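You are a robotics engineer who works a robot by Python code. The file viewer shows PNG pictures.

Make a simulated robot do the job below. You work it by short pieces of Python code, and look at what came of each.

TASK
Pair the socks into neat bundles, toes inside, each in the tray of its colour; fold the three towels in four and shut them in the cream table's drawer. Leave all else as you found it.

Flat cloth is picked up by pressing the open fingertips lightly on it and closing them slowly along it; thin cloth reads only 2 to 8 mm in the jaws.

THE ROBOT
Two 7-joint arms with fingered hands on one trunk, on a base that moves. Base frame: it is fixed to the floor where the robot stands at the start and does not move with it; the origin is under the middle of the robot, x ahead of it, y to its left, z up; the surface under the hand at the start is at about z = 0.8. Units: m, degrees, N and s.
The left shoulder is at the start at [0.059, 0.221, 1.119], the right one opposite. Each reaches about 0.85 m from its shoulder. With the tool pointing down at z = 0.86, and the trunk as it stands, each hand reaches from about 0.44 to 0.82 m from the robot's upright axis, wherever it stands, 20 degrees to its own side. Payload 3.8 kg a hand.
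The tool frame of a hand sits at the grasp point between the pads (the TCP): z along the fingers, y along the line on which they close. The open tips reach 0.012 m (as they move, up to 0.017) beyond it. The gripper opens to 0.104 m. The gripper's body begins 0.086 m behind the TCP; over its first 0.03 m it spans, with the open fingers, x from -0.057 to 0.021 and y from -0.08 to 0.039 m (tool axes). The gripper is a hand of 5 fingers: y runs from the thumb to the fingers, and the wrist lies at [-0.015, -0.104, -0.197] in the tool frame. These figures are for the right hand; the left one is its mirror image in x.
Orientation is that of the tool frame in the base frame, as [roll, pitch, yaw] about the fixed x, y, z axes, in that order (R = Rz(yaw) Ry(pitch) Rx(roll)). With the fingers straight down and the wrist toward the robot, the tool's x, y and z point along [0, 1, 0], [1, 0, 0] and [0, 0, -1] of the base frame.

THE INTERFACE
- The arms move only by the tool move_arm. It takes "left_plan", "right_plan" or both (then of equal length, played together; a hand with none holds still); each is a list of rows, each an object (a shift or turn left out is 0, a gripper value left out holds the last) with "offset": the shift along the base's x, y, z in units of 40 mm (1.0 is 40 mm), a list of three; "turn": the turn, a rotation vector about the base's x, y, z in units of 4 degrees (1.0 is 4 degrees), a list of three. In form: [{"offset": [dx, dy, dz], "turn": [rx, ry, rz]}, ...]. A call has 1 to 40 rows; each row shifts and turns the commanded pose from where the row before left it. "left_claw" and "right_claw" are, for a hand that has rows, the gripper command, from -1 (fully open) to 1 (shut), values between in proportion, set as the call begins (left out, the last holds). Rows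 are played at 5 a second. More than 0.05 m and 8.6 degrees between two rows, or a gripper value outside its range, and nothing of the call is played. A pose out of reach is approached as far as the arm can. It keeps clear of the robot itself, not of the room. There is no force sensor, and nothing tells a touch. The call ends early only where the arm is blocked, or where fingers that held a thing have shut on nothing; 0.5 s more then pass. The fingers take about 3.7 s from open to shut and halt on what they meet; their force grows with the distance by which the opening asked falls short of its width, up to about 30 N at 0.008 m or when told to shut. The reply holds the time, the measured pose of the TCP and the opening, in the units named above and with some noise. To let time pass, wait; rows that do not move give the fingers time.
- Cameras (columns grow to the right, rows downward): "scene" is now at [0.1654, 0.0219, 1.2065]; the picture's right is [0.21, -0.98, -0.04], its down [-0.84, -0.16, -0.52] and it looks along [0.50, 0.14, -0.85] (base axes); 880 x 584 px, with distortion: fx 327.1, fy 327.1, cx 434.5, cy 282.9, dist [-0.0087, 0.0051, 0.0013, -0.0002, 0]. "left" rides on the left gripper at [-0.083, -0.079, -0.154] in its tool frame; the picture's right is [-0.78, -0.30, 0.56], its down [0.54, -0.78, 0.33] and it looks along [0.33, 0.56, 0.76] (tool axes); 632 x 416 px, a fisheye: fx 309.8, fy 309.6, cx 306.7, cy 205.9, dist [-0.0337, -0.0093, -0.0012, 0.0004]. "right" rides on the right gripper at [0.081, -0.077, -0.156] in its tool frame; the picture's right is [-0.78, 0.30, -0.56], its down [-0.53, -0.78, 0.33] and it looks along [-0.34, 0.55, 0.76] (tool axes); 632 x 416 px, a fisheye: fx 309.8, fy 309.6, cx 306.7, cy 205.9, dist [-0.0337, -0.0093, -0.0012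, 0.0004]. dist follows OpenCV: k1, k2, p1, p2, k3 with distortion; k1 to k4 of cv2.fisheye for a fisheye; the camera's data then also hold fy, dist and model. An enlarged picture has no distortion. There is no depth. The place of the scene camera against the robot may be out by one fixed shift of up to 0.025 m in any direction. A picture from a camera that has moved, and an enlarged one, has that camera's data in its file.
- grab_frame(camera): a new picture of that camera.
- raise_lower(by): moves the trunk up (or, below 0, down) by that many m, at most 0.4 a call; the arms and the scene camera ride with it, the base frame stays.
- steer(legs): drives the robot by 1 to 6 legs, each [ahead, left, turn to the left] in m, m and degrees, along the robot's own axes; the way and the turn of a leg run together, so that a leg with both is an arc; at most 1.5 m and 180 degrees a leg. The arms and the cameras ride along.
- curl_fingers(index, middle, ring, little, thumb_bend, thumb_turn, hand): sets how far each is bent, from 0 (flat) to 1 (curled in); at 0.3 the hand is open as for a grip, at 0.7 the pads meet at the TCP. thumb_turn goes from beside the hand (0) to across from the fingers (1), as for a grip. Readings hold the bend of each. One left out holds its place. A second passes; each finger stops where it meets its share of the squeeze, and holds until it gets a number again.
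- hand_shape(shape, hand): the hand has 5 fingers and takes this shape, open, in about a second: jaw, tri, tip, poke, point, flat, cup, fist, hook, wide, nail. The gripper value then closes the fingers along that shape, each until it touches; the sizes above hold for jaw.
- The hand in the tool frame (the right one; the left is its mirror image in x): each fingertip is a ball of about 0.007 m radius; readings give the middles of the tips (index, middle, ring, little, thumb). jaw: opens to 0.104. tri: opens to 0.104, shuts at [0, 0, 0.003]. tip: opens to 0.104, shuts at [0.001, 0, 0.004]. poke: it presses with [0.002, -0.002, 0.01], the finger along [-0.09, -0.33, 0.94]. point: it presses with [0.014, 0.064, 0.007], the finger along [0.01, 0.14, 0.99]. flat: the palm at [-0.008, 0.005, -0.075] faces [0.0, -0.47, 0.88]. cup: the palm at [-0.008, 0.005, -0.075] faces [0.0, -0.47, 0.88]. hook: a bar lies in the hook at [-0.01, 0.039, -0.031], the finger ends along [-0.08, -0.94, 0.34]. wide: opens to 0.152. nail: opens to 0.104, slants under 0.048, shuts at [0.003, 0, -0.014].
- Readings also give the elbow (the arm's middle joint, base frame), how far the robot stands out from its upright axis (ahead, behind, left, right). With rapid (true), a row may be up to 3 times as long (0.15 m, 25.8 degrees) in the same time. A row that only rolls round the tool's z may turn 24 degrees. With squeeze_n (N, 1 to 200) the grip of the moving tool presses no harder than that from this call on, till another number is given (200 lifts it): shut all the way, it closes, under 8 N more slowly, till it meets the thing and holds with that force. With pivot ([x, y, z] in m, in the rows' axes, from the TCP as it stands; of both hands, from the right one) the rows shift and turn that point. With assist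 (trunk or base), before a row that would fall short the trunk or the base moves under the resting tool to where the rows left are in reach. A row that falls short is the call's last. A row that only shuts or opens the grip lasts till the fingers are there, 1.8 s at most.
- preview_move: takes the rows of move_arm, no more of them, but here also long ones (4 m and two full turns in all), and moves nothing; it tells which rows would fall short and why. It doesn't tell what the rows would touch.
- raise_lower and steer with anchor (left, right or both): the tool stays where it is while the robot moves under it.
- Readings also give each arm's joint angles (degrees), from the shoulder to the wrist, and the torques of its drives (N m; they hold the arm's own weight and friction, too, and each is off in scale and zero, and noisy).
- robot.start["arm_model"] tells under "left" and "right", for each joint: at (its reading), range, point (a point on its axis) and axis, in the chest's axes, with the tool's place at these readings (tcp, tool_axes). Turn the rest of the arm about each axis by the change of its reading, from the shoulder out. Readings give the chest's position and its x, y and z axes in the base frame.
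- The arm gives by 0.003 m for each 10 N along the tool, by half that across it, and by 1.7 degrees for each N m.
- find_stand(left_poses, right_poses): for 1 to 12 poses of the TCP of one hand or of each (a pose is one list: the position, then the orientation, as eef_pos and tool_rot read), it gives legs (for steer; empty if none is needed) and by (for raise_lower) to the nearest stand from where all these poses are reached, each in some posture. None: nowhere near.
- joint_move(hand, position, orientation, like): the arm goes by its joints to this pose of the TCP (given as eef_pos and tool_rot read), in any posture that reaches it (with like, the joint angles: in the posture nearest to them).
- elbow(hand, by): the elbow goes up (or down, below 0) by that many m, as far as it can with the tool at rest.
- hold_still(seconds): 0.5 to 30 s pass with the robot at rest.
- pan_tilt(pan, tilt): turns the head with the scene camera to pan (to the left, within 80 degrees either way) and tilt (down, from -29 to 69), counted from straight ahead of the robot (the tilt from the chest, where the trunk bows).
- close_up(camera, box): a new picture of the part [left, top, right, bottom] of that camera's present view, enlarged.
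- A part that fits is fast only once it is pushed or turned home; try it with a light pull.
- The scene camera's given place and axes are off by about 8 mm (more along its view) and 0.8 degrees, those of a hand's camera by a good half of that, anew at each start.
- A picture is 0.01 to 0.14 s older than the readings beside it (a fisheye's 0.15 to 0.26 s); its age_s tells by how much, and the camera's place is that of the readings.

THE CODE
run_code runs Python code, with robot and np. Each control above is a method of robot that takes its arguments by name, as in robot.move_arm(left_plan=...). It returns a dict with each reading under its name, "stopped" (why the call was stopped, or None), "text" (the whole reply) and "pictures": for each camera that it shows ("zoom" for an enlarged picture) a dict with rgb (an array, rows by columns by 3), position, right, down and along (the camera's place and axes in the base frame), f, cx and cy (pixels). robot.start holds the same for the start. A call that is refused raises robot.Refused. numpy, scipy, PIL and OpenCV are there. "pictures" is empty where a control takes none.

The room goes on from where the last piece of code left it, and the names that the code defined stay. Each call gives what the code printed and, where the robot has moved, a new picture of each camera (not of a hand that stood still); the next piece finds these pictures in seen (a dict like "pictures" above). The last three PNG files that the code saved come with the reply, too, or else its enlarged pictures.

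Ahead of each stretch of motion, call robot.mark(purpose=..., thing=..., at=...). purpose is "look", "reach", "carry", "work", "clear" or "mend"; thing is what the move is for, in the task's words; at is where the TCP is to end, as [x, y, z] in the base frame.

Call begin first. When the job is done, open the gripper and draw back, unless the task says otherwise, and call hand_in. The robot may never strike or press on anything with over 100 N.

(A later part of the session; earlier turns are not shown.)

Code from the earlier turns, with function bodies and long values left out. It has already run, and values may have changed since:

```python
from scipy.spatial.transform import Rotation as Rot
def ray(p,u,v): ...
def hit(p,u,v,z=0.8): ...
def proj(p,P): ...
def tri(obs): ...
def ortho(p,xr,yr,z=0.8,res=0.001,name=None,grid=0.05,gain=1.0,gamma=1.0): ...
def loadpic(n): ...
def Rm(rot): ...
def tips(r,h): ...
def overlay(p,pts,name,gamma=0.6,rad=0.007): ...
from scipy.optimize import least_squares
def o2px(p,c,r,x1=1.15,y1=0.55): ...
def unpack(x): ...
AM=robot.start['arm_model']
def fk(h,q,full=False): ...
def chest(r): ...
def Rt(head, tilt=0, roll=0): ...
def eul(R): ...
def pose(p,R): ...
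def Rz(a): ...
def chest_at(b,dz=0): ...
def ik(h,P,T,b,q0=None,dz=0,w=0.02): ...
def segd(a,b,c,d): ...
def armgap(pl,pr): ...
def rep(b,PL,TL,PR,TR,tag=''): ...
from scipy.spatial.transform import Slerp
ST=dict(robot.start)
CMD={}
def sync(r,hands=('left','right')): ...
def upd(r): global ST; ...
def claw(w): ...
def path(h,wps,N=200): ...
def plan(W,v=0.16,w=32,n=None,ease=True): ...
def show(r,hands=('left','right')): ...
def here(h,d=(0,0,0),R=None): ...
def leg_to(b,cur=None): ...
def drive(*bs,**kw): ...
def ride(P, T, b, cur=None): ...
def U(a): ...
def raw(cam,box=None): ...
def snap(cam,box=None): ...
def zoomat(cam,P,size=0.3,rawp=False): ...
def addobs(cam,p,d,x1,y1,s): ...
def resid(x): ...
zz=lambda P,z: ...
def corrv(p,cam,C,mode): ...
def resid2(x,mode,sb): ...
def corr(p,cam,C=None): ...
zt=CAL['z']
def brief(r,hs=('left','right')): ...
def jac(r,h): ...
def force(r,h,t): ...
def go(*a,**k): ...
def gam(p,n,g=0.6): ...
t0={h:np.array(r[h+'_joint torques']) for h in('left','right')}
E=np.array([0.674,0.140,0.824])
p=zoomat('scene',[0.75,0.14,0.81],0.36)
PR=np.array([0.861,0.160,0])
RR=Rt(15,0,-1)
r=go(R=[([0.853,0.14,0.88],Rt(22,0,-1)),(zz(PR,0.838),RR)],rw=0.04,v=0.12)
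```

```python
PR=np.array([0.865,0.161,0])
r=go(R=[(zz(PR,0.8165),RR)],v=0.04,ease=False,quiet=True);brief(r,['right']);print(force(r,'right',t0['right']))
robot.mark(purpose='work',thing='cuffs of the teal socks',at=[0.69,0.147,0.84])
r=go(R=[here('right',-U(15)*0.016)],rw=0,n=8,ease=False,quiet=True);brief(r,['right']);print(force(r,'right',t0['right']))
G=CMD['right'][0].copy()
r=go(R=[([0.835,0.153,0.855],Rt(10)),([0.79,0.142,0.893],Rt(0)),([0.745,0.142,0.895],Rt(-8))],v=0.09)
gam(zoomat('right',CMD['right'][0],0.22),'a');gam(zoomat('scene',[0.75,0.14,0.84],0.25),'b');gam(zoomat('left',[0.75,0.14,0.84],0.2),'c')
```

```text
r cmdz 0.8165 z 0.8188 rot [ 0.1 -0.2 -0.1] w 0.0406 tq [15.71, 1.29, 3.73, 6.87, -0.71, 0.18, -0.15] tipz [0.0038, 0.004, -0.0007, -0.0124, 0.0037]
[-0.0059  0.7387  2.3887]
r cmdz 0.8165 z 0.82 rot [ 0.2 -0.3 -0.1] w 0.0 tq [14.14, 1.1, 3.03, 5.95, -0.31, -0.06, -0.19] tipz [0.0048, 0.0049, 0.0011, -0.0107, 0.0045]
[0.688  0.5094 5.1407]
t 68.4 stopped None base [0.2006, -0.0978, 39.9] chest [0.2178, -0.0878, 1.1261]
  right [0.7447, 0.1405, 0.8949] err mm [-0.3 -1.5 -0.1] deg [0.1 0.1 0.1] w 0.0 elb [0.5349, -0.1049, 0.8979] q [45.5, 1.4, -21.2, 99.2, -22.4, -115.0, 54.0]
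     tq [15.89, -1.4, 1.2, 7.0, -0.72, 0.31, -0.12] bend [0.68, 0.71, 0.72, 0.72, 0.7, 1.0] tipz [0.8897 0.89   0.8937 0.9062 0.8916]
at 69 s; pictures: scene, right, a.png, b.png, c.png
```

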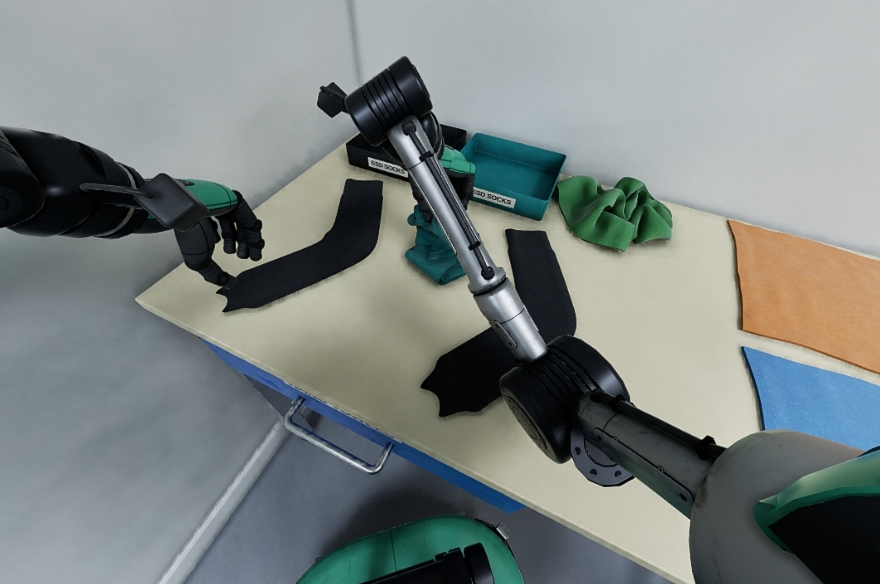

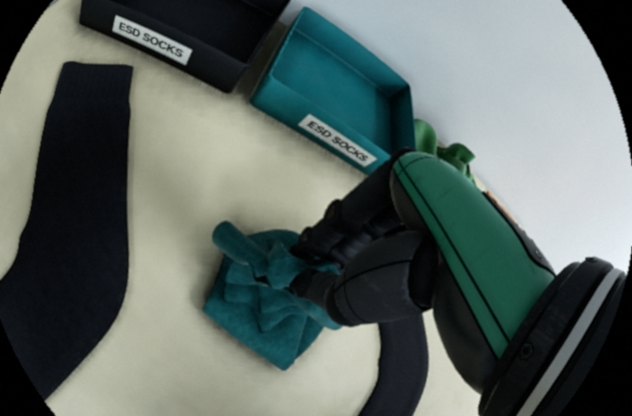

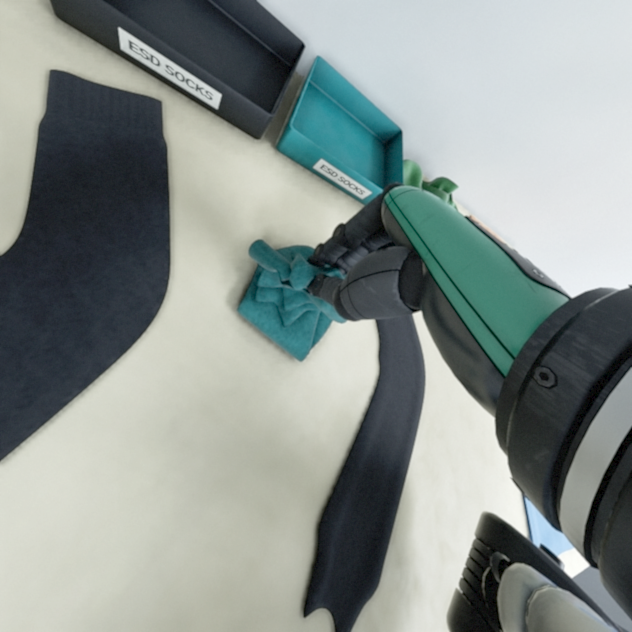

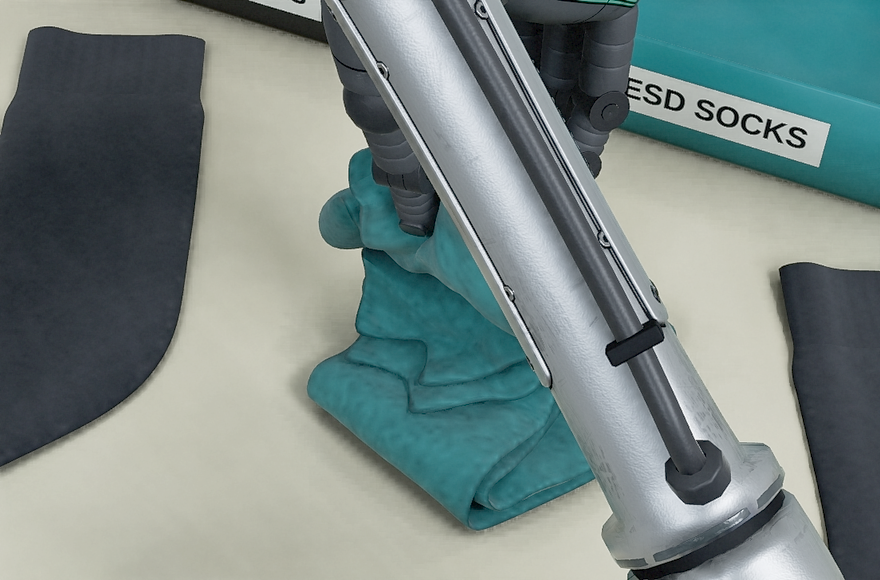

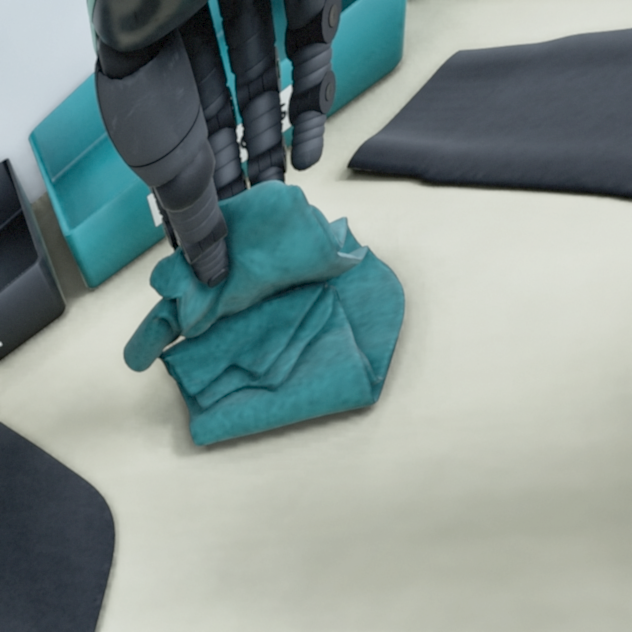

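```python
def pred(h,wps,b=None,q=None,steps=6,dz=0,start=None):
    b=ST['robot x, y, heading'] if b is None else b;q=ST[h+'_joint angles'] if q is None else q
    P0,T0=CMD[h] if start is None else start
    for wp in wps:
        P1=np.array(wp[0],float);T1=T0 if wp[1] is None else wp[1];sl=Slerp([0,1],Rot.from_matrix([T0,T1]));mz=9;me=0
        for s in np.linspace(0,1,steps+1)[1:]:
            q,e,pts=ik(h,P0+(P1-P0)*s,sl(s).as_matrix(),b,q,dz);mz=min(mz,pts[3][2]);me=max(me,e)
        print(h,np.round(P1,3),'err %.1f'%me,'q',np.round(q),'elbow',np.round(pts[3],3),'minz %.3f'%mz);P0,T0=P1,T1
    return q
for hd,ro in((-12,-20),(-5,-15),(0,-10),(-12,-10)):
    pred('right',[([0.705,0.143,0.877],Rt(hd,0,ro*0.6)),([0.685,0.143,0.845],Rt(hd,0,ro))])
go(R=[([0.705,0.143,0.877],Rt(-10,0,-10)),([0.685,0.143,0.845],Rt(-10,0,-15))],dry=True);
```

```text
right [0.705 0.143 0.877] err 0.0 q [  36.   -3.  -29.  104.  -42. -112.   58.] elbow [ 0.483 -0.107  0.869] minz 0.869
right [0.685 0.143 0.845] err 0.0 q [  30.   -1.  -36.  104.  -49. -108.   65.] elbow [ 0.468 -0.131  0.854] minz 0.854
right [0.705 0.143 0.877] err 0.0 q [  35.   -2.  -27.  108.  -36. -110.   53.] elbow [ 0.486 -0.116  0.866] minz 0.866
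right [0.685 0.143 0.845] err 0.0 q [  29.    1.  -33.  108.  -41. -106.   59.] elbow [ 0.469 -0.141  0.851] minz 0.851
right [0.705 0.143 0.877] err 0.0 q [  35.   -1.  -24.  109.  -30. -109.   48.] elbow [ 0.488 -0.12   0.866] minz 0.866
right [0.685 0.143 0.845] err 0.0 q [  29.    1.  -30.  111.  -35. -105.   54.] elbow [ 0.47  -0.143  0.851] minz 0.851
right [0.705 0.143 0.877] err 0.0 q [  36.   -7.  -23.  103.  -41. -112.   54.] elbow [ 0.473 -0.093  0.873] minz 0.873
right [0.685 0.143 0.845] err 0.0 q [  30.   -6.  -28.  104.  -44. -109.   59.] elbow [ 0.455 -0.113  0.857] minz 0.857
5 rows; every row is in reach
right fingertips at the last pose, as now bent (base frame): [[0.692, 0.148, 0.842], [0.685, 0.13, 0.841], [0.68, 0.114, 0.845], [0.675, 0.1, 0.857], [0.676, 0.144, 0.84]]
at 69 s; pictures: scene
```

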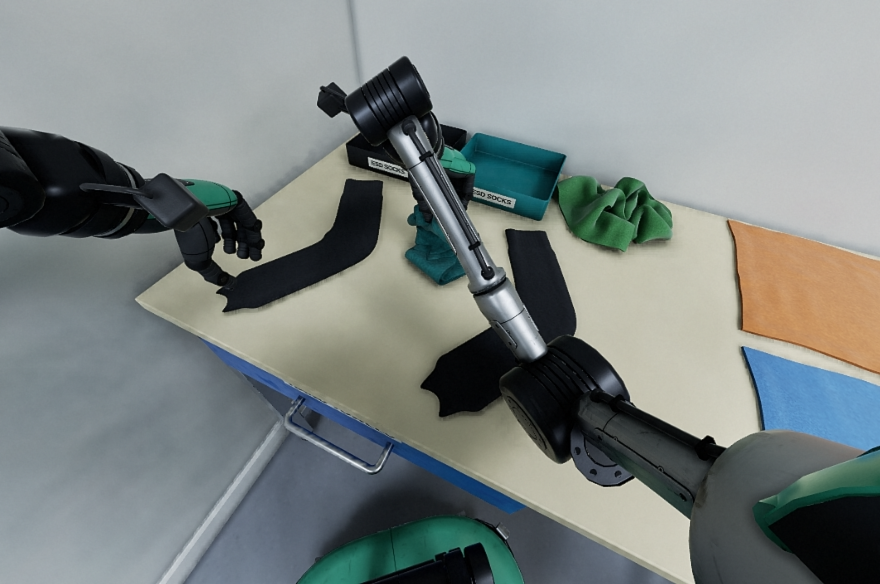

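```python
r=upd(robot.elbow(hand='right',by=0.09));show(r,['right'])
W=[([0.705,0.143,0.877],Rt(-10,0,-6)),([0.686,0.143,0.847],Rt(-10,0,-10))]
pred('right',W)
```

```text
t 69.0 stopped None base [0.2006, -0.0978, 39.9] chest [0.2175, -0.0875, 1.126]
  right [0.7445, 0.1409, 0.895] err mm [-0.5 -1.1  0. ] deg [0.  0.  0.1] w 0.0 elb [0.5349, -0.1049, 0.8979] q [45.6, 1.4, -21.3, 99.1, -22.4, -115.0, 54.0]
     tq [15.72, -1.34, 1.62, 7.35, -0.72, 0.32, -0.14] bend [0.68, 0.71, 0.72, 0.72, 0.7, 1.0] tipz [0.8898 0.8901 0.8939 0.9064 0.8917]
right [0.705 0.143 0.877] err 0.0 q [  36.   -5.  -24.  104.  -38. -112.   54.] elbow [ 0.479 -0.099  0.872] minz 0.872
right [0.686 0.143 0.847] err 0.0 q [  31.   -4.  -29.  105.  -42. -109.   59.] elbow [ 0.462 -0.119  0.857] minz 0.857
at 69 s; pictures: scene
```

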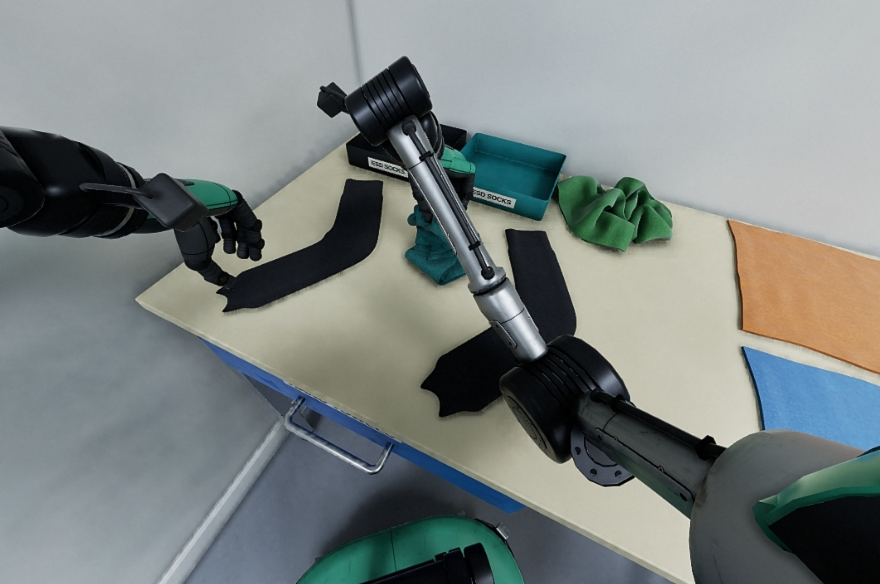

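```python
print(r['text'][:400]);print(r['text'][-400:])
def swivel(h,P,T,b=None,q=None,dz=0,targets=(0.86,0.9,0.94,0.98,1.02,1.06)):
    b=ST['robot x, y, heading'] if b is None else b;q=np.array(ST[h+'_joint angles'] if q is None else q,float)
    cp_,cR_=chest_at(b,dz);Pc=cR_.T@(np.array(P)-cp_);Tc=cR_.T@T;rg=np.array(AM[h]['range'])
    for ze in targets:
        def f(x):
            p,t,pts,_=fk(h,x,True);return np.r_[(p-Pc)*1000,Rot.from_matrix(t@Tc.T).as_rotvec()*200,((cR_@pts[3]+cp_)[2]-ze)*200,(x-q)*0.002]
        s=least_squares(f,q,max_nfev=60);p,t,pts,_=fk(h,s.x,True)
        print('   ze',ze,'elbow',np.round(cR_@pts[3]+cp_,3),'q',np.round(s.x),'ok' if np.all(s.x>=rg[:,0]) and np.all(s.x<=rg[:,1]) else 'LIMIT','err %.1f'%np.linalg.norm(s.fun[:6]))
swivel('right',*CMD['right'])
print();swivel('right',[0.686,0.143,0.847],Rt(-10,0,-10))
print();swivel('right',[0.686,0.143,0.847],Rt(10,0,-10))
```

```text
t: 69.0
left_eef_pos: [0.5005, 0.279, 0.92]
left_tool_rot: [180.0, -0.2, 104.9]
left_gripper_width: 0.031
left_shape: jaw
left_bend: [0.58, 0.58, 0.59, 0.58, 0.58, 1.0]
left_fingertips: [[-0.0059, 0.0222, 0.0042], [0.0106, 0.0229, 0.0043], [0.027, 0.0225, -0.0003], [0.0427, 0.0254, -0.0121], [0.0001, -0.0229, 0.0031]]
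left_joint angles: [66.0, 51.1, -54.6, 126.9, 53.4, -80.0, 40.1]
left_joint torq
 -0.14]
right_elbow: [0.5349, -0.1049, 0.8979]
right hand out of reach, approached as far as the arm can: row 1
trunk travel left (down, up): [-0.2, 0.257]
robot x, y, heading: [0.2006, -0.0978, 39.9]
stands out: [0.61, 0.37, 0.5, 0.32]
chest position: [0.2175, -0.0875, 1.126]
chest axes: [[0.7532, 0.6349, -0.1721], [-0.6445, 0.7646, -0.0001], [0.1315, 0.111, 0.9851]]
head pan, tilt: [-15.1, 39.9]
   ze 0.86 elbow [ 0.491 -0.075  0.891] q [  42.   -8.  -13.   99.  -35. -110.   45.] ok err 1.1
   ze 0.9 elbow [ 0.54  -0.107  0.9  ] q [  46.    3.  -22.   99.  -20. -115.   55.] LIMIT err 0.0
   ze 0.94 elbow [ 0.605 -0.148  0.94 ] q [  56.   19.  -39.   99.    5. -118.   74.] LIMIT err 0.0
   ze 0.98 elbow [ 0.638 -0.168  0.98 ] q [  65.   28.  -51.   99.   20. -115.   85.] LIMIT err 0.0
   ze 1.02 elbow [ 0.658 -0.179  1.02 ] q [  75.   33.  -63.   99.   32. -111.   94.] ok err 0.0
   ze 1.06 elbow [ 0.671 -0.185  1.06 ] q [  85.   36.  -76.   99.   42. -106.  101.] ok err 0.0

   ze 0.86 elbow [ 0.48  -0.126  0.86 ] q [  33.   -0.  -32.  105.  -38. -111.   62.] ok err 0.0
   ze 0.9 elbow [ 0.567 -0.153  0.9  ] q [  46.   16.  -47.  105.  -13. -119.   81.] LIMIT err 0.0
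   ze 0.94 elbow [ 0.609 -0.161  0.94 ] q [  57.   23.  -59.  105.    3. -120.   94.] LIMIT err 0.0
   ze 0.98 elbow [ 0.636 -0.162  0.98 ] q [  67.   28.  -70.  105.   17. -119.  104.] LIMIT err 0.0
   ze 1.02 elbow [ 0.654 -0.16   1.02 ] q [  77.   30.  -81.  105.   28. -116.  113.] LIMIT err 0.0
   ze 1.06 elbow [ 0.664 -0.154  1.06 ] q [  87.   30.  -92.  105.   38. -111.  120.] ok err 0.0

   ze 0.86 elbow [ 0.516 -0.179  0.86 ] q [  32.   12.  -34.  115.  -20. -103.   55.] ok err 0.0
   ze 0.9 elbow [ 0.58 -0.2   0.9 ] q [  43.   25.  -46.  115.   -5. -106.   70.] ok err 0.0
   ze 0.94 elbow [ 0.618 -0.208  0.94 ] q [  53.   32.  -57.  115.    6. -106.   81.] ok err 0.0
   ze 0.98 elbow [ 0.644 -0.209  0.98 ] q [  64.   37.  -69.  115.   15. -105.   90.] ok err 0.0
   ze 1.02 elbow [ 0.662 -0.207  1.02 ] q [  75.   39.  -80.  115.   23. -102.   98.] ok err 0.0
   ze 1.06 elbow [ 0.672 -0.2    1.06 ] q [ 86.  40. -92. 115.  31. -98. 105.] ok err 0.0
at 69 s; pictures: none, as the robot has not moved
```

```python
r=upd(robot.raise_lower(by=0.07,anchor='both'));show(r);print(r['text'][-420:])
def chest_at(b,dz=0):
    c=ST['robot x, y, heading'];cp_,cR_=chest(ST);M=Rz(b[2]-c[2])
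    return M@(cp_-[c[0],c[1],0])+np.array([b[0],b[1],dz]),M@cR_
sync(r)
pred('right',W)
```

```text
t 70.9 stopped None base [0.2006, -0.0978, 39.9] chest [0.2002, -0.1021, 1.1976]
  left [0.5009, 0.2795, 0.9191] err mm [ 0.9 -0.5 -0.9] deg [-0.  0. -0.] w 0.031 elb [0.0831, 0.3619, 1.0769] q [56.9, 50.5, -61.7, 120.1, 45.5, -69.3, 39.1]
     tq [12.28, 3.09, 7.55, 3.63, -0.21, 0.39, 0.1] bend [0.58, 0.58, 0.59, 0.58, 0.58, 1.0] tipz [0.9149 0.9148 0.9194 0.9312 0.916 ]
  right [0.7443, 0.1413, 0.894] err mm [-0.7 -0.7 -1. ] deg [0.  0.1 0.1] w 0.0 elb [0.506, -0.1301, 0.9601] q [36.9, 1.7, -21.9, 90.3, -21.8, -103.4, 59.7]
     tq [16.05, -1.74, 1.54, 8.38, -0.83, 0.11, -0.18] bend [0.68, 0.71, 0.72, 0.72, 0.7, 1.0] tipz [0.8888 0.8891 0.8929 0.9054 0.8907]
90.3, -21.8, -103.4, 59.7]
right_joint torques: [16.05, -1.74, 1.54, 8.38, -0.83, 0.11, -0.18]
right_elbow: [0.506, -0.1301, 0.9601]
trunk travel left (down, up): [-0.27, 0.187]
robot x, y, heading: [0.2006, -0.0978, 39.9]
stands out: [0.61, 0.37, 0.5, 0.32]
chest position: [0.2002, -0.1021, 1.1976]
chest axes: [[0.7613, 0.6417, -0.0937], [-0.6445, 0.7646, 0.0], [0.0716, 0.0604, 0.9956]]
head pan, tilt: [-15.1, 39.9]
right [0.705 0.143 0.877] err 0.0 q [  31.    1.  -29.   94.  -30. -104.   67.] elbow [ 0.482 -0.141  0.943] minz 0.943
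right [0.686 0.143 0.847] err 0.0 q [  27.    1.  -34.   94.  -34. -102.   72.] elbow [ 0.468 -0.154  0.932] minz 0.932
at 71 s; pictures: scene
```

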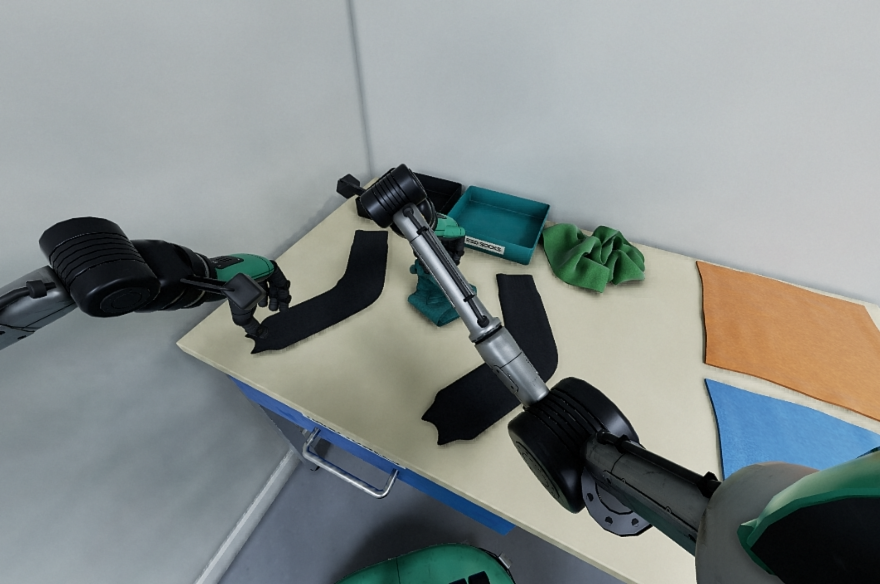

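```python
robot.mark(purpose='work',thing='cuffs of the teal socks',at=[0.686,0.146,0.845])
r=go(R=[([0.705,0.145,0.877],Rt(-10,0,-6)),([0.686,0.146,0.845],Rt(-10,0,-10))],v=0.08)
gam(zoomat('right',CMD['right'][0],0.16),'a');gam(zoomat('scene',[0.72,0.14,0.83],0.22),'b');gam(zoomat('left',[0.72,0.14,0.83],0.18),'c')
```

```text
t 73.1 stopped None base [0.2006, -0.0978, 39.9] chest [0.2, -0.1022, 1.1976]
  right [0.686, 0.1456, 0.8463] err mm [ 0.  -0.4  1.3] deg [ 0.2 -0.1 -0.2] w 0.0 elb [0.4659, -0.1519, 0.932] q [27.2, 0.8, -33.4, 93.3, -34.8, -101.3, 72.2]
     tq [13.59, -3.92, 1.6, 8.26, -0.96, 0.09, -0.18] bend [0.67, 0.71, 0.72, 0.72, 0.7, 1.0] tipz [0.8421 0.8418 0.8452 0.8576 0.8422]
at 73 s; pictures: scene, right, a.png, b.png, c.png
```

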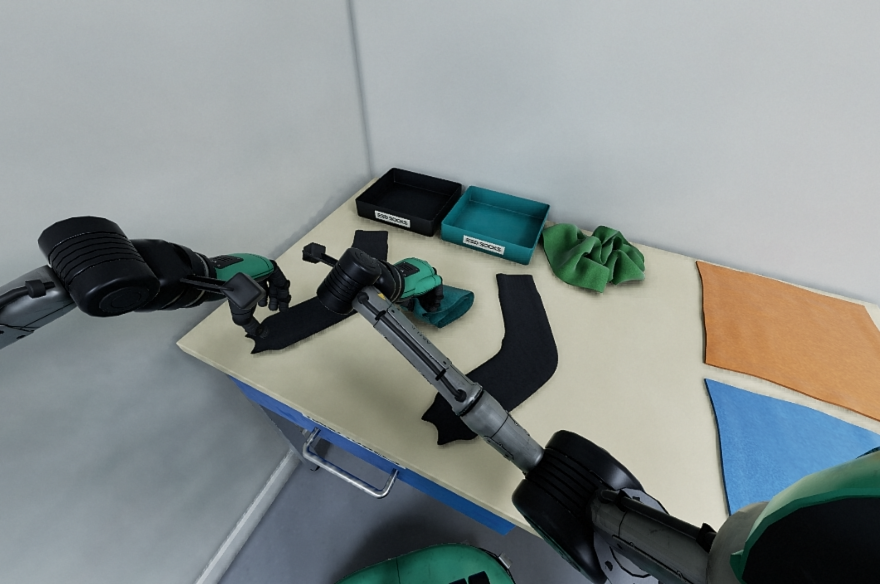

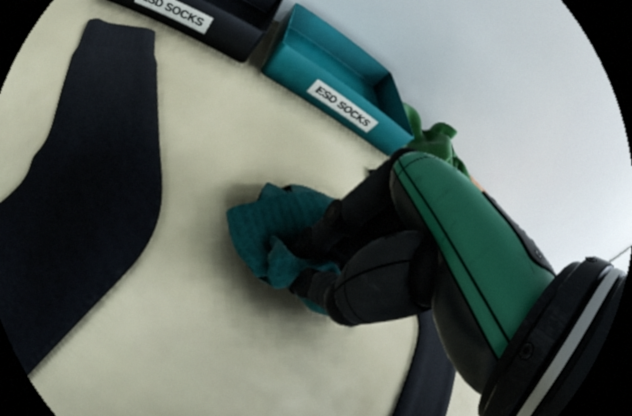

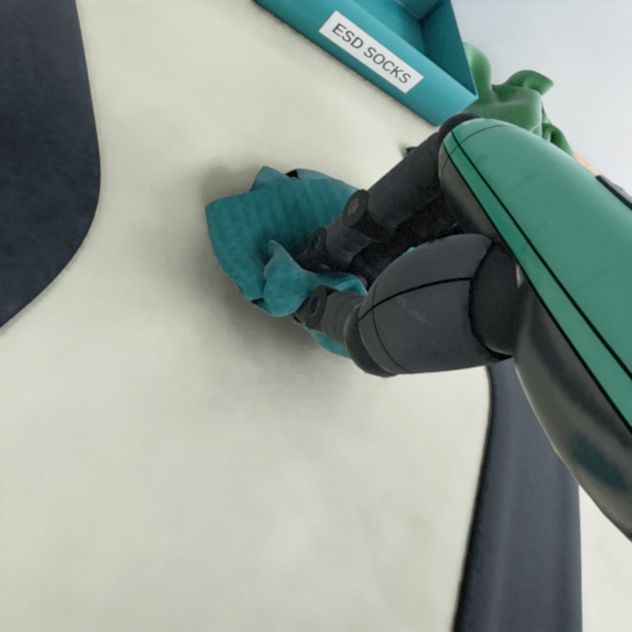

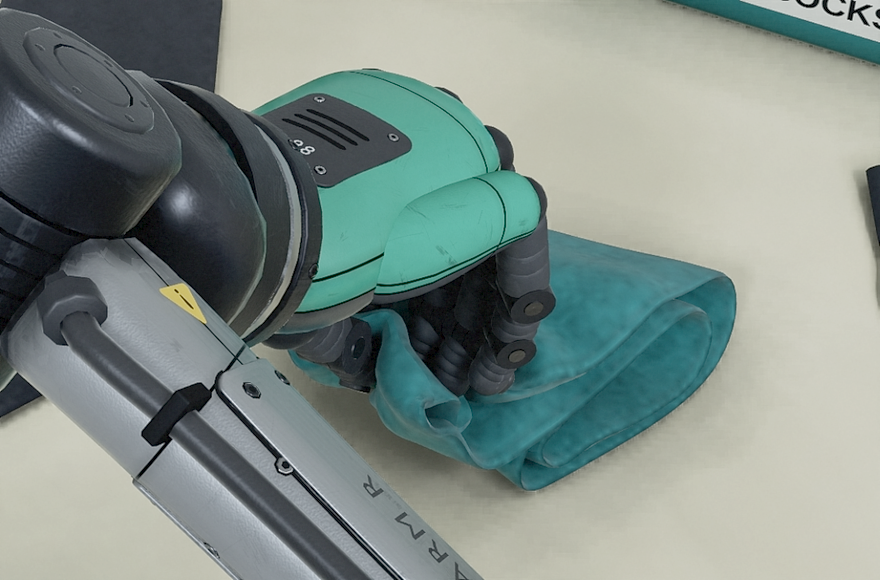

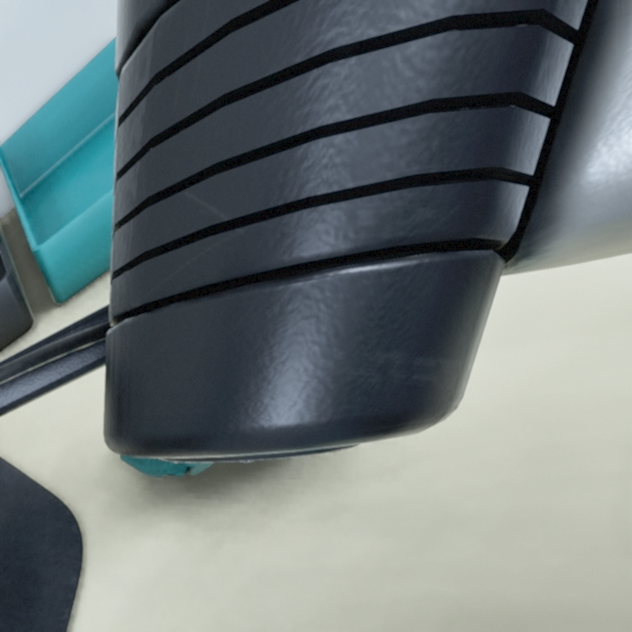

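```python
robot.mark(purpose='clear',thing='teal sock bundle',at=[0.73,0.10,0.91])
r=go(R=[here('right',[-0.003,0,-0.007])],rw=0.03,n=5,ease=False,quiet=True)
W=[([0.685,0.145,0.875],Rt(-5,0,-6)),([0.71,0.125,0.905],Rt(25)),([0.73,0.115,0.905],Rt(72))]
pred('right',W)
robot.mark(purpose='reach',thing='teal sock bundle',at=[0.73,0.125,0.82])
r=go(R=W,rw=0.104,v=0.12,w=38)
gam(zoomat('right',[0.72,0.13,0.82],0.18),'a');gam(zoomat('scene',[0.72,0.14,0.83],0.22),'b');gam(zoomat('left',[0.72,0.14,0.83],0.18),'c')
```

```text
right [0.685 0.145 0.875] err 0.0 q [  29.    2.  -31.   99.  -29. -103.   64.] elbow [ 0.474 -0.151  0.935] minz 0.931
right [0.71  0.125 0.905] err 0.0 q [ 28.  12. -21. 109.  -2. -96.  35.] elbow [ 0.51  -0.196  0.94 ] minz 0.934
right [0.73  0.115 0.905] err 0.0 q [ 30.  23. -13. 102.  38. -84. -10.] elbow [ 0.55  -0.238  0.96 ] minz 0.941
t 77.5 stopped None base [0.2006, -0.0978, 39.9] chest [0.2001, -0.1022, 1.1974]
  right [0.7304, 0.1144, 0.9067] err mm [ 0.4 -0.6  1.7] deg [ 0.2 -0.1 -0.1] w 0.098 elb [0.5611, -0.251, 0.9692] q [31.4, 27.0, -16.4, 102.8, 41.1, -81.6, -7.7]
     tq [14.01, 2.45, 4.74, 7.47, -0.05, 0.66, -0.09] bend [0.31, 0.3, 0.3, 0.31, 0.33, 0.97] tipz [0.9046 0.9027 0.9066 0.9258 0.9049]
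at 77 s; pictures: scene, right, a.png, b.png, c.png
```

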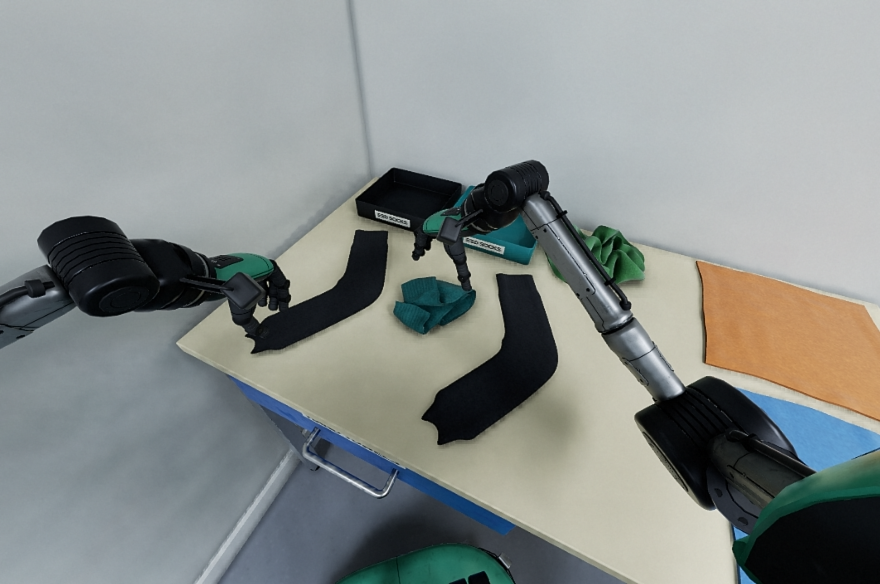

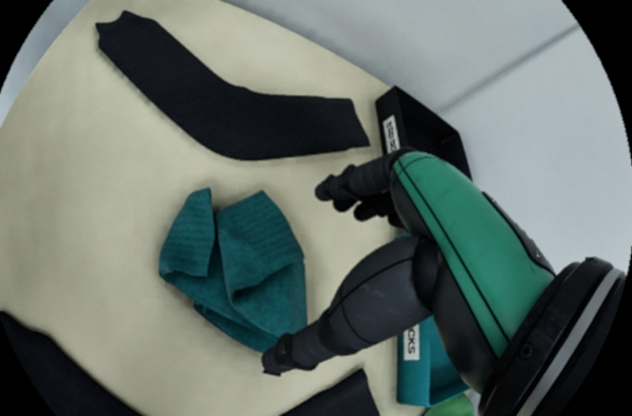

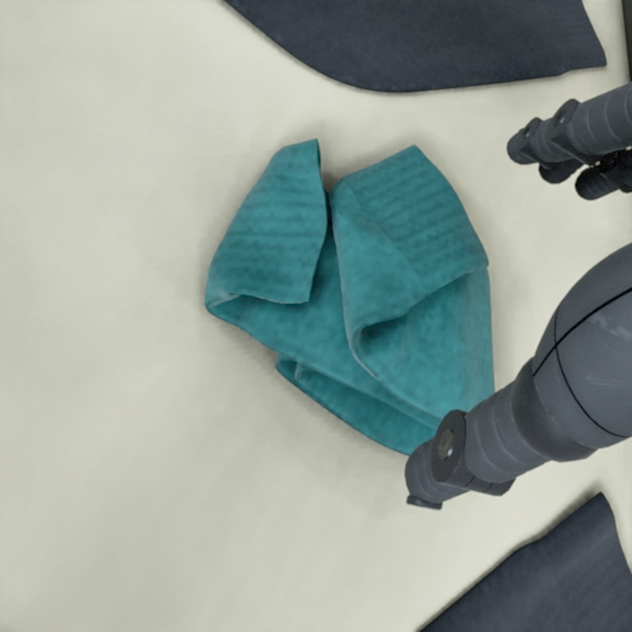

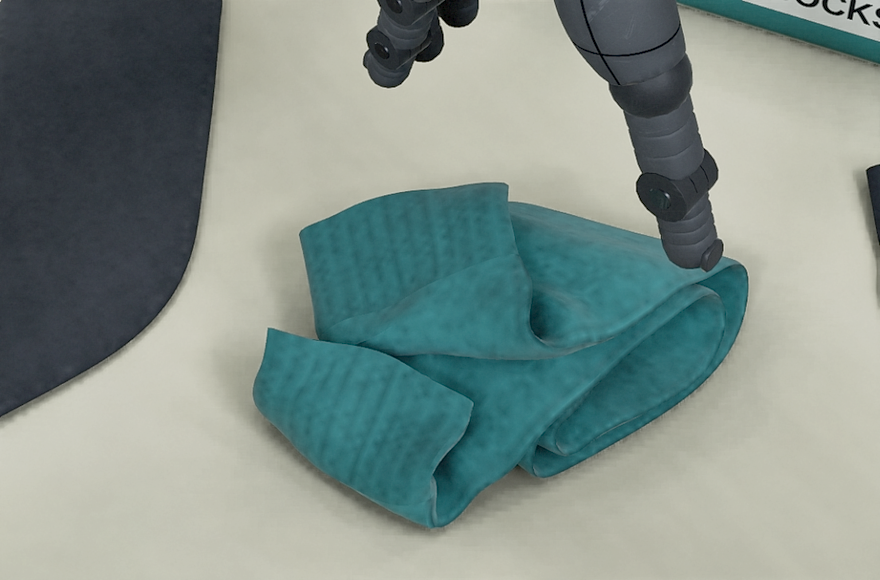

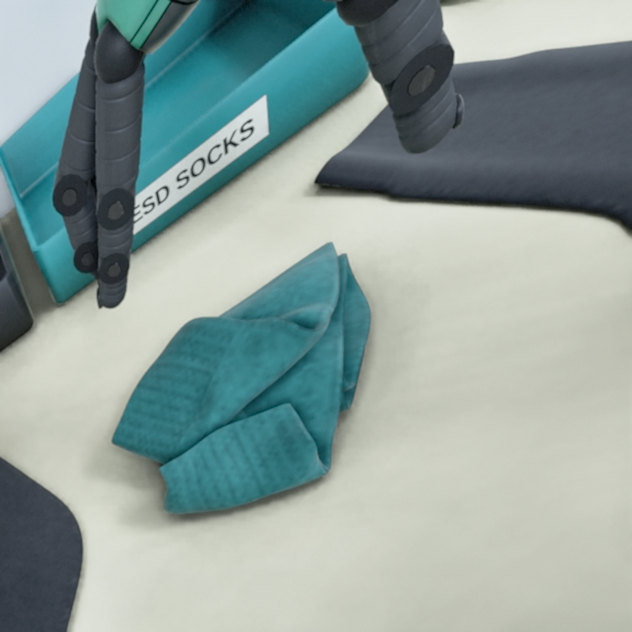

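```python
pr=zoomat('right',[0.72,0.13,0.82],0.2);ps=zoomat('scene',[0.72,0.14,0.83],0.22)
a_=ortho(pr,(0.6,0.86),(0.0,0.26),z=0.82,name='o0.png',gamma=0.7,res=0.0004,grid=0.02);
ortho(ps,(0.6,0.86),(0.0,0.26),z=0.82,name='o1.png',gamma=0.7,res=0.0004,grid=0.02);
```

```text
at 77 s; pictures: o0.png, o1.png
```

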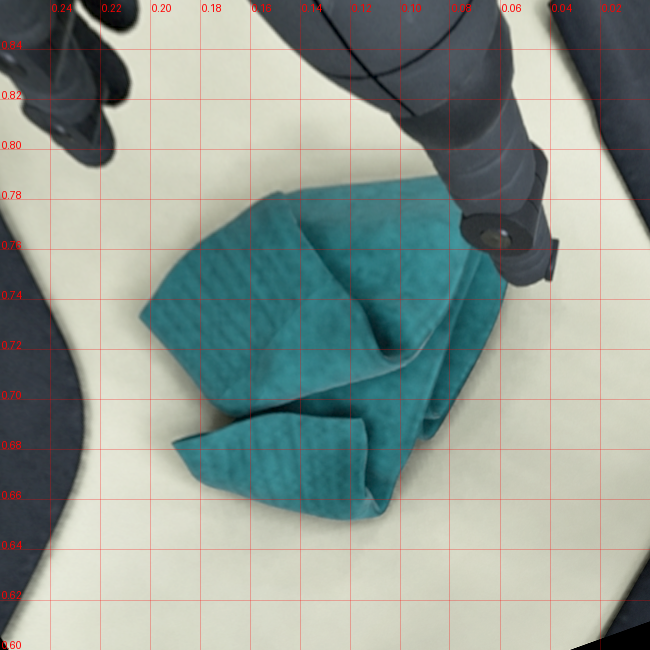

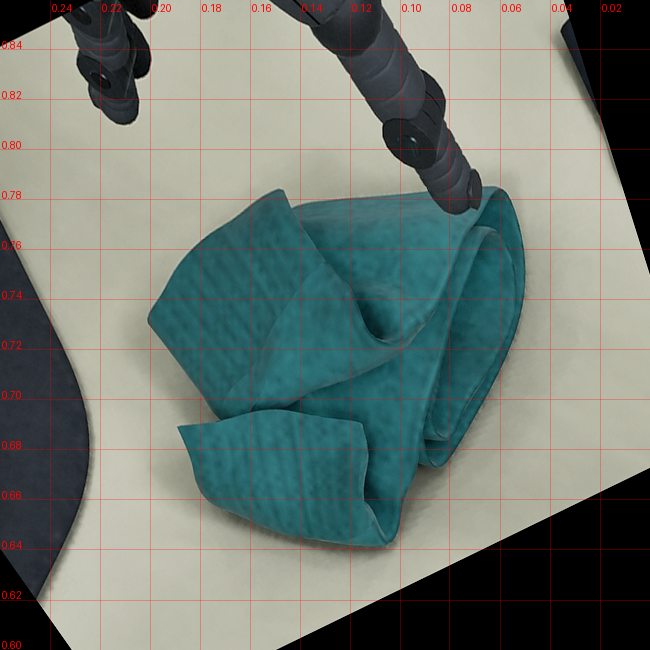

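```python
PB=np.array([0.716,0.128,0]);RB=Rt(72,0,-0.5)
r=go(R=[(zz(PB,0.865),RB),(zz(PB,0.83),RB)],v=0.08,quiet=True);t0['right']=np.array(r['right_joint torques'])
r=go(R=[(zz(PB,0.8165),RB)],v=0.04,ease=False,quiet=True);brief(r,['right']);print(force(r,'right',t0['right']))
gam(zoomat('scene',[0.72,0.14,0.83],0.22),'a')
robot.mark(purpose='carry',thing='teal sock bundle',at=[1.0,0.09,0.83])
r=go(R=[here('right')],rw=0.028,n=14,ease=False,quiet=True);brief(r,['right']);print(force(r,'right',t0['right']))
gam(zoomat('scene',[0.72,0.14,0.83],0.22),'b');gam(zoomat('left',[0.72,0.14,0.83],0.18),'c')
```

```text
r cmdz 0.8165 z 0.8179 rot [ 0.3  0.  -0.2] w 0.098 tq [12.66, 2.55, 4.12, 8.07, -0.12, 0.57, -0.09] tipz [0.0023, 0.0042, 0.0003, -0.0189, 0.0016]
[-0.1035  0.0873  0.6546]
r cmdz 0.8165 z 0.8179 rot [ 0.3  0.  -0.3] w 0.0174 tq [13.18, 2.24, 4.04, 7.83, -0.08, 0.51, -0.16] tipz [0.0041, 0.0034, 0.0012, -0.012, 0.0026]
[0.0307 0.1067 0.6373]
at 85 s; pictures: scene, right, a.png, b.png, c.png
```

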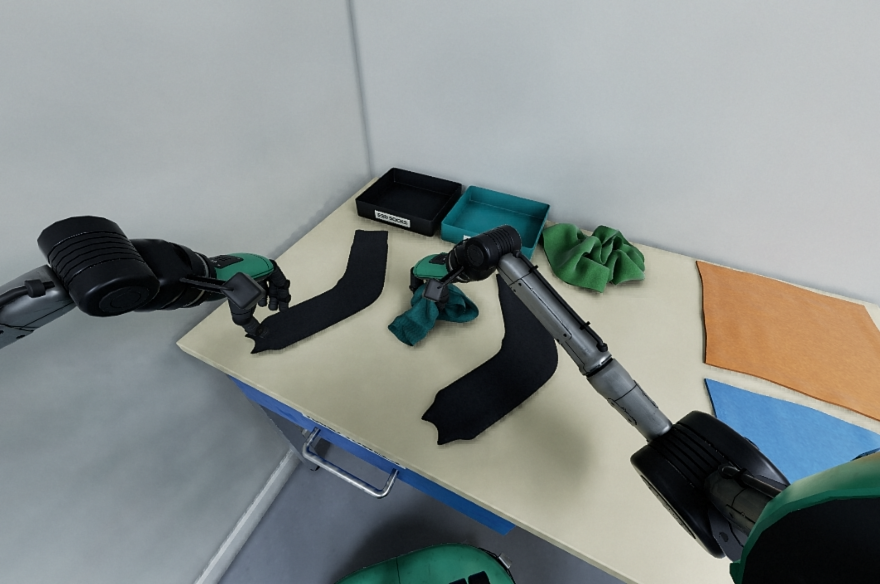

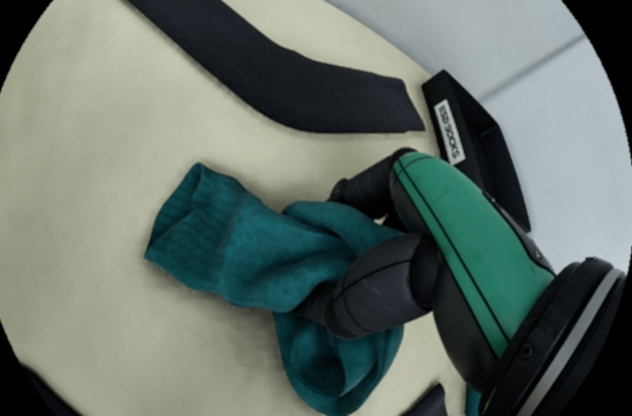

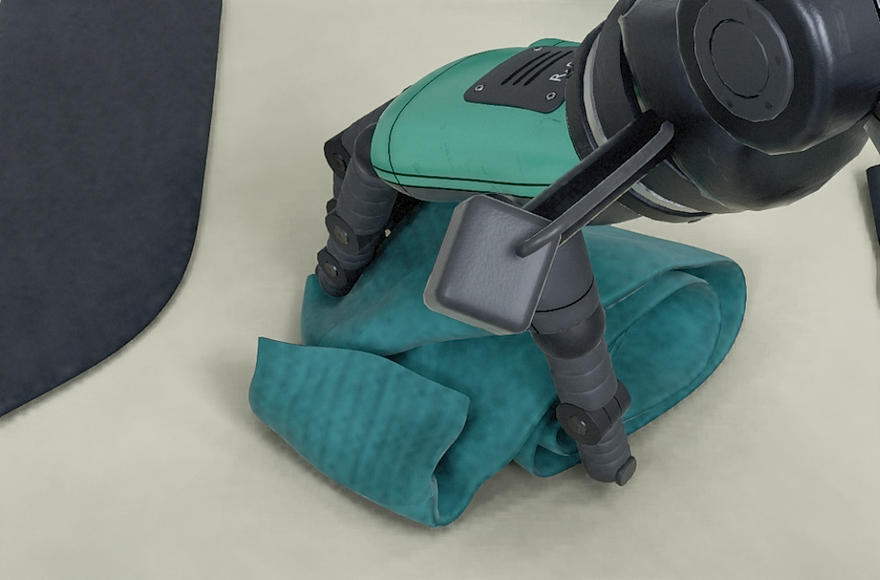

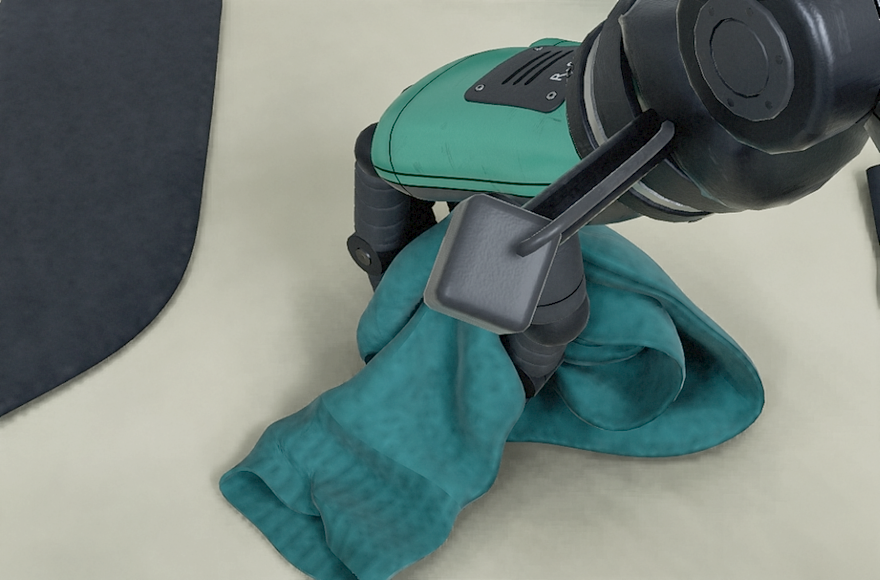

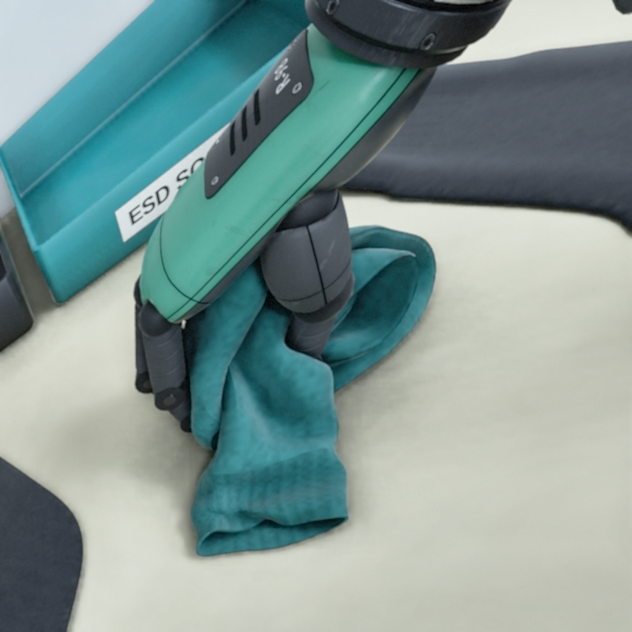

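```python
robot.mark(purpose='mend',thing='teal sock bundle',at=[0.73,0.115,0.905])
r=go(R=[here('right',[0,0,0.002])],rw=0.095,n=12,ease=False,quiet=True);brief(r,['right'])
r=go(R=[here('right',[0,0,0.04]),([0.745,0.11,0.905],Rt(66))],v=0.12)
pr=zoomat('right',[0.70,0.13,0.82],0.24);ps=zoomat('scene',[0.70,0.14,0.83],0.26)
ortho(pr,(0.56,0.86),(0.0,0.26),z=0.82,name='o0.png',gamma=0.7,res=0.0004,grid=0.02);gam(ps,'b');gam(zoomat('left',[0.70,0.14,0.83],0.2),'c')
```

```text
r cmdz 0.8185 z 0.8197 rot [ 0.3  0.  -0.3] w 0.0955 tq [13.54, 2.14, 4.1, 8.09, -0.05, 0.64, -0.13] tipz [0.0042, 0.0041, 0.0007, -0.017, 0.0035]
t 89.6 stopped None base [0.2006, -0.0978, 39.9] chest [0.2001, -0.1023, 1.1974]
  right [0.7451, 0.109, 0.9066] err mm [ 0.1 -1.   1.6] deg [ 0.3 -0.1  0.1] w 0.0955 elb [0.5619, -0.2519, 0.969] q [31.3, 27.2, -15.8, 102.5, 38.0, -81.1, -3.1]
     tq [14.68, 3.33, 4.4, 7.6, -0.13, 0.55, -0.11] bend [0.33, 0.34, 0.34, 0.34, 0.32, 0.97] tipz [0.9027 0.9025 0.9062 0.9239 0.9028]
at 90 s; pictures: scene, right, o0.png, b.png, c.png
```

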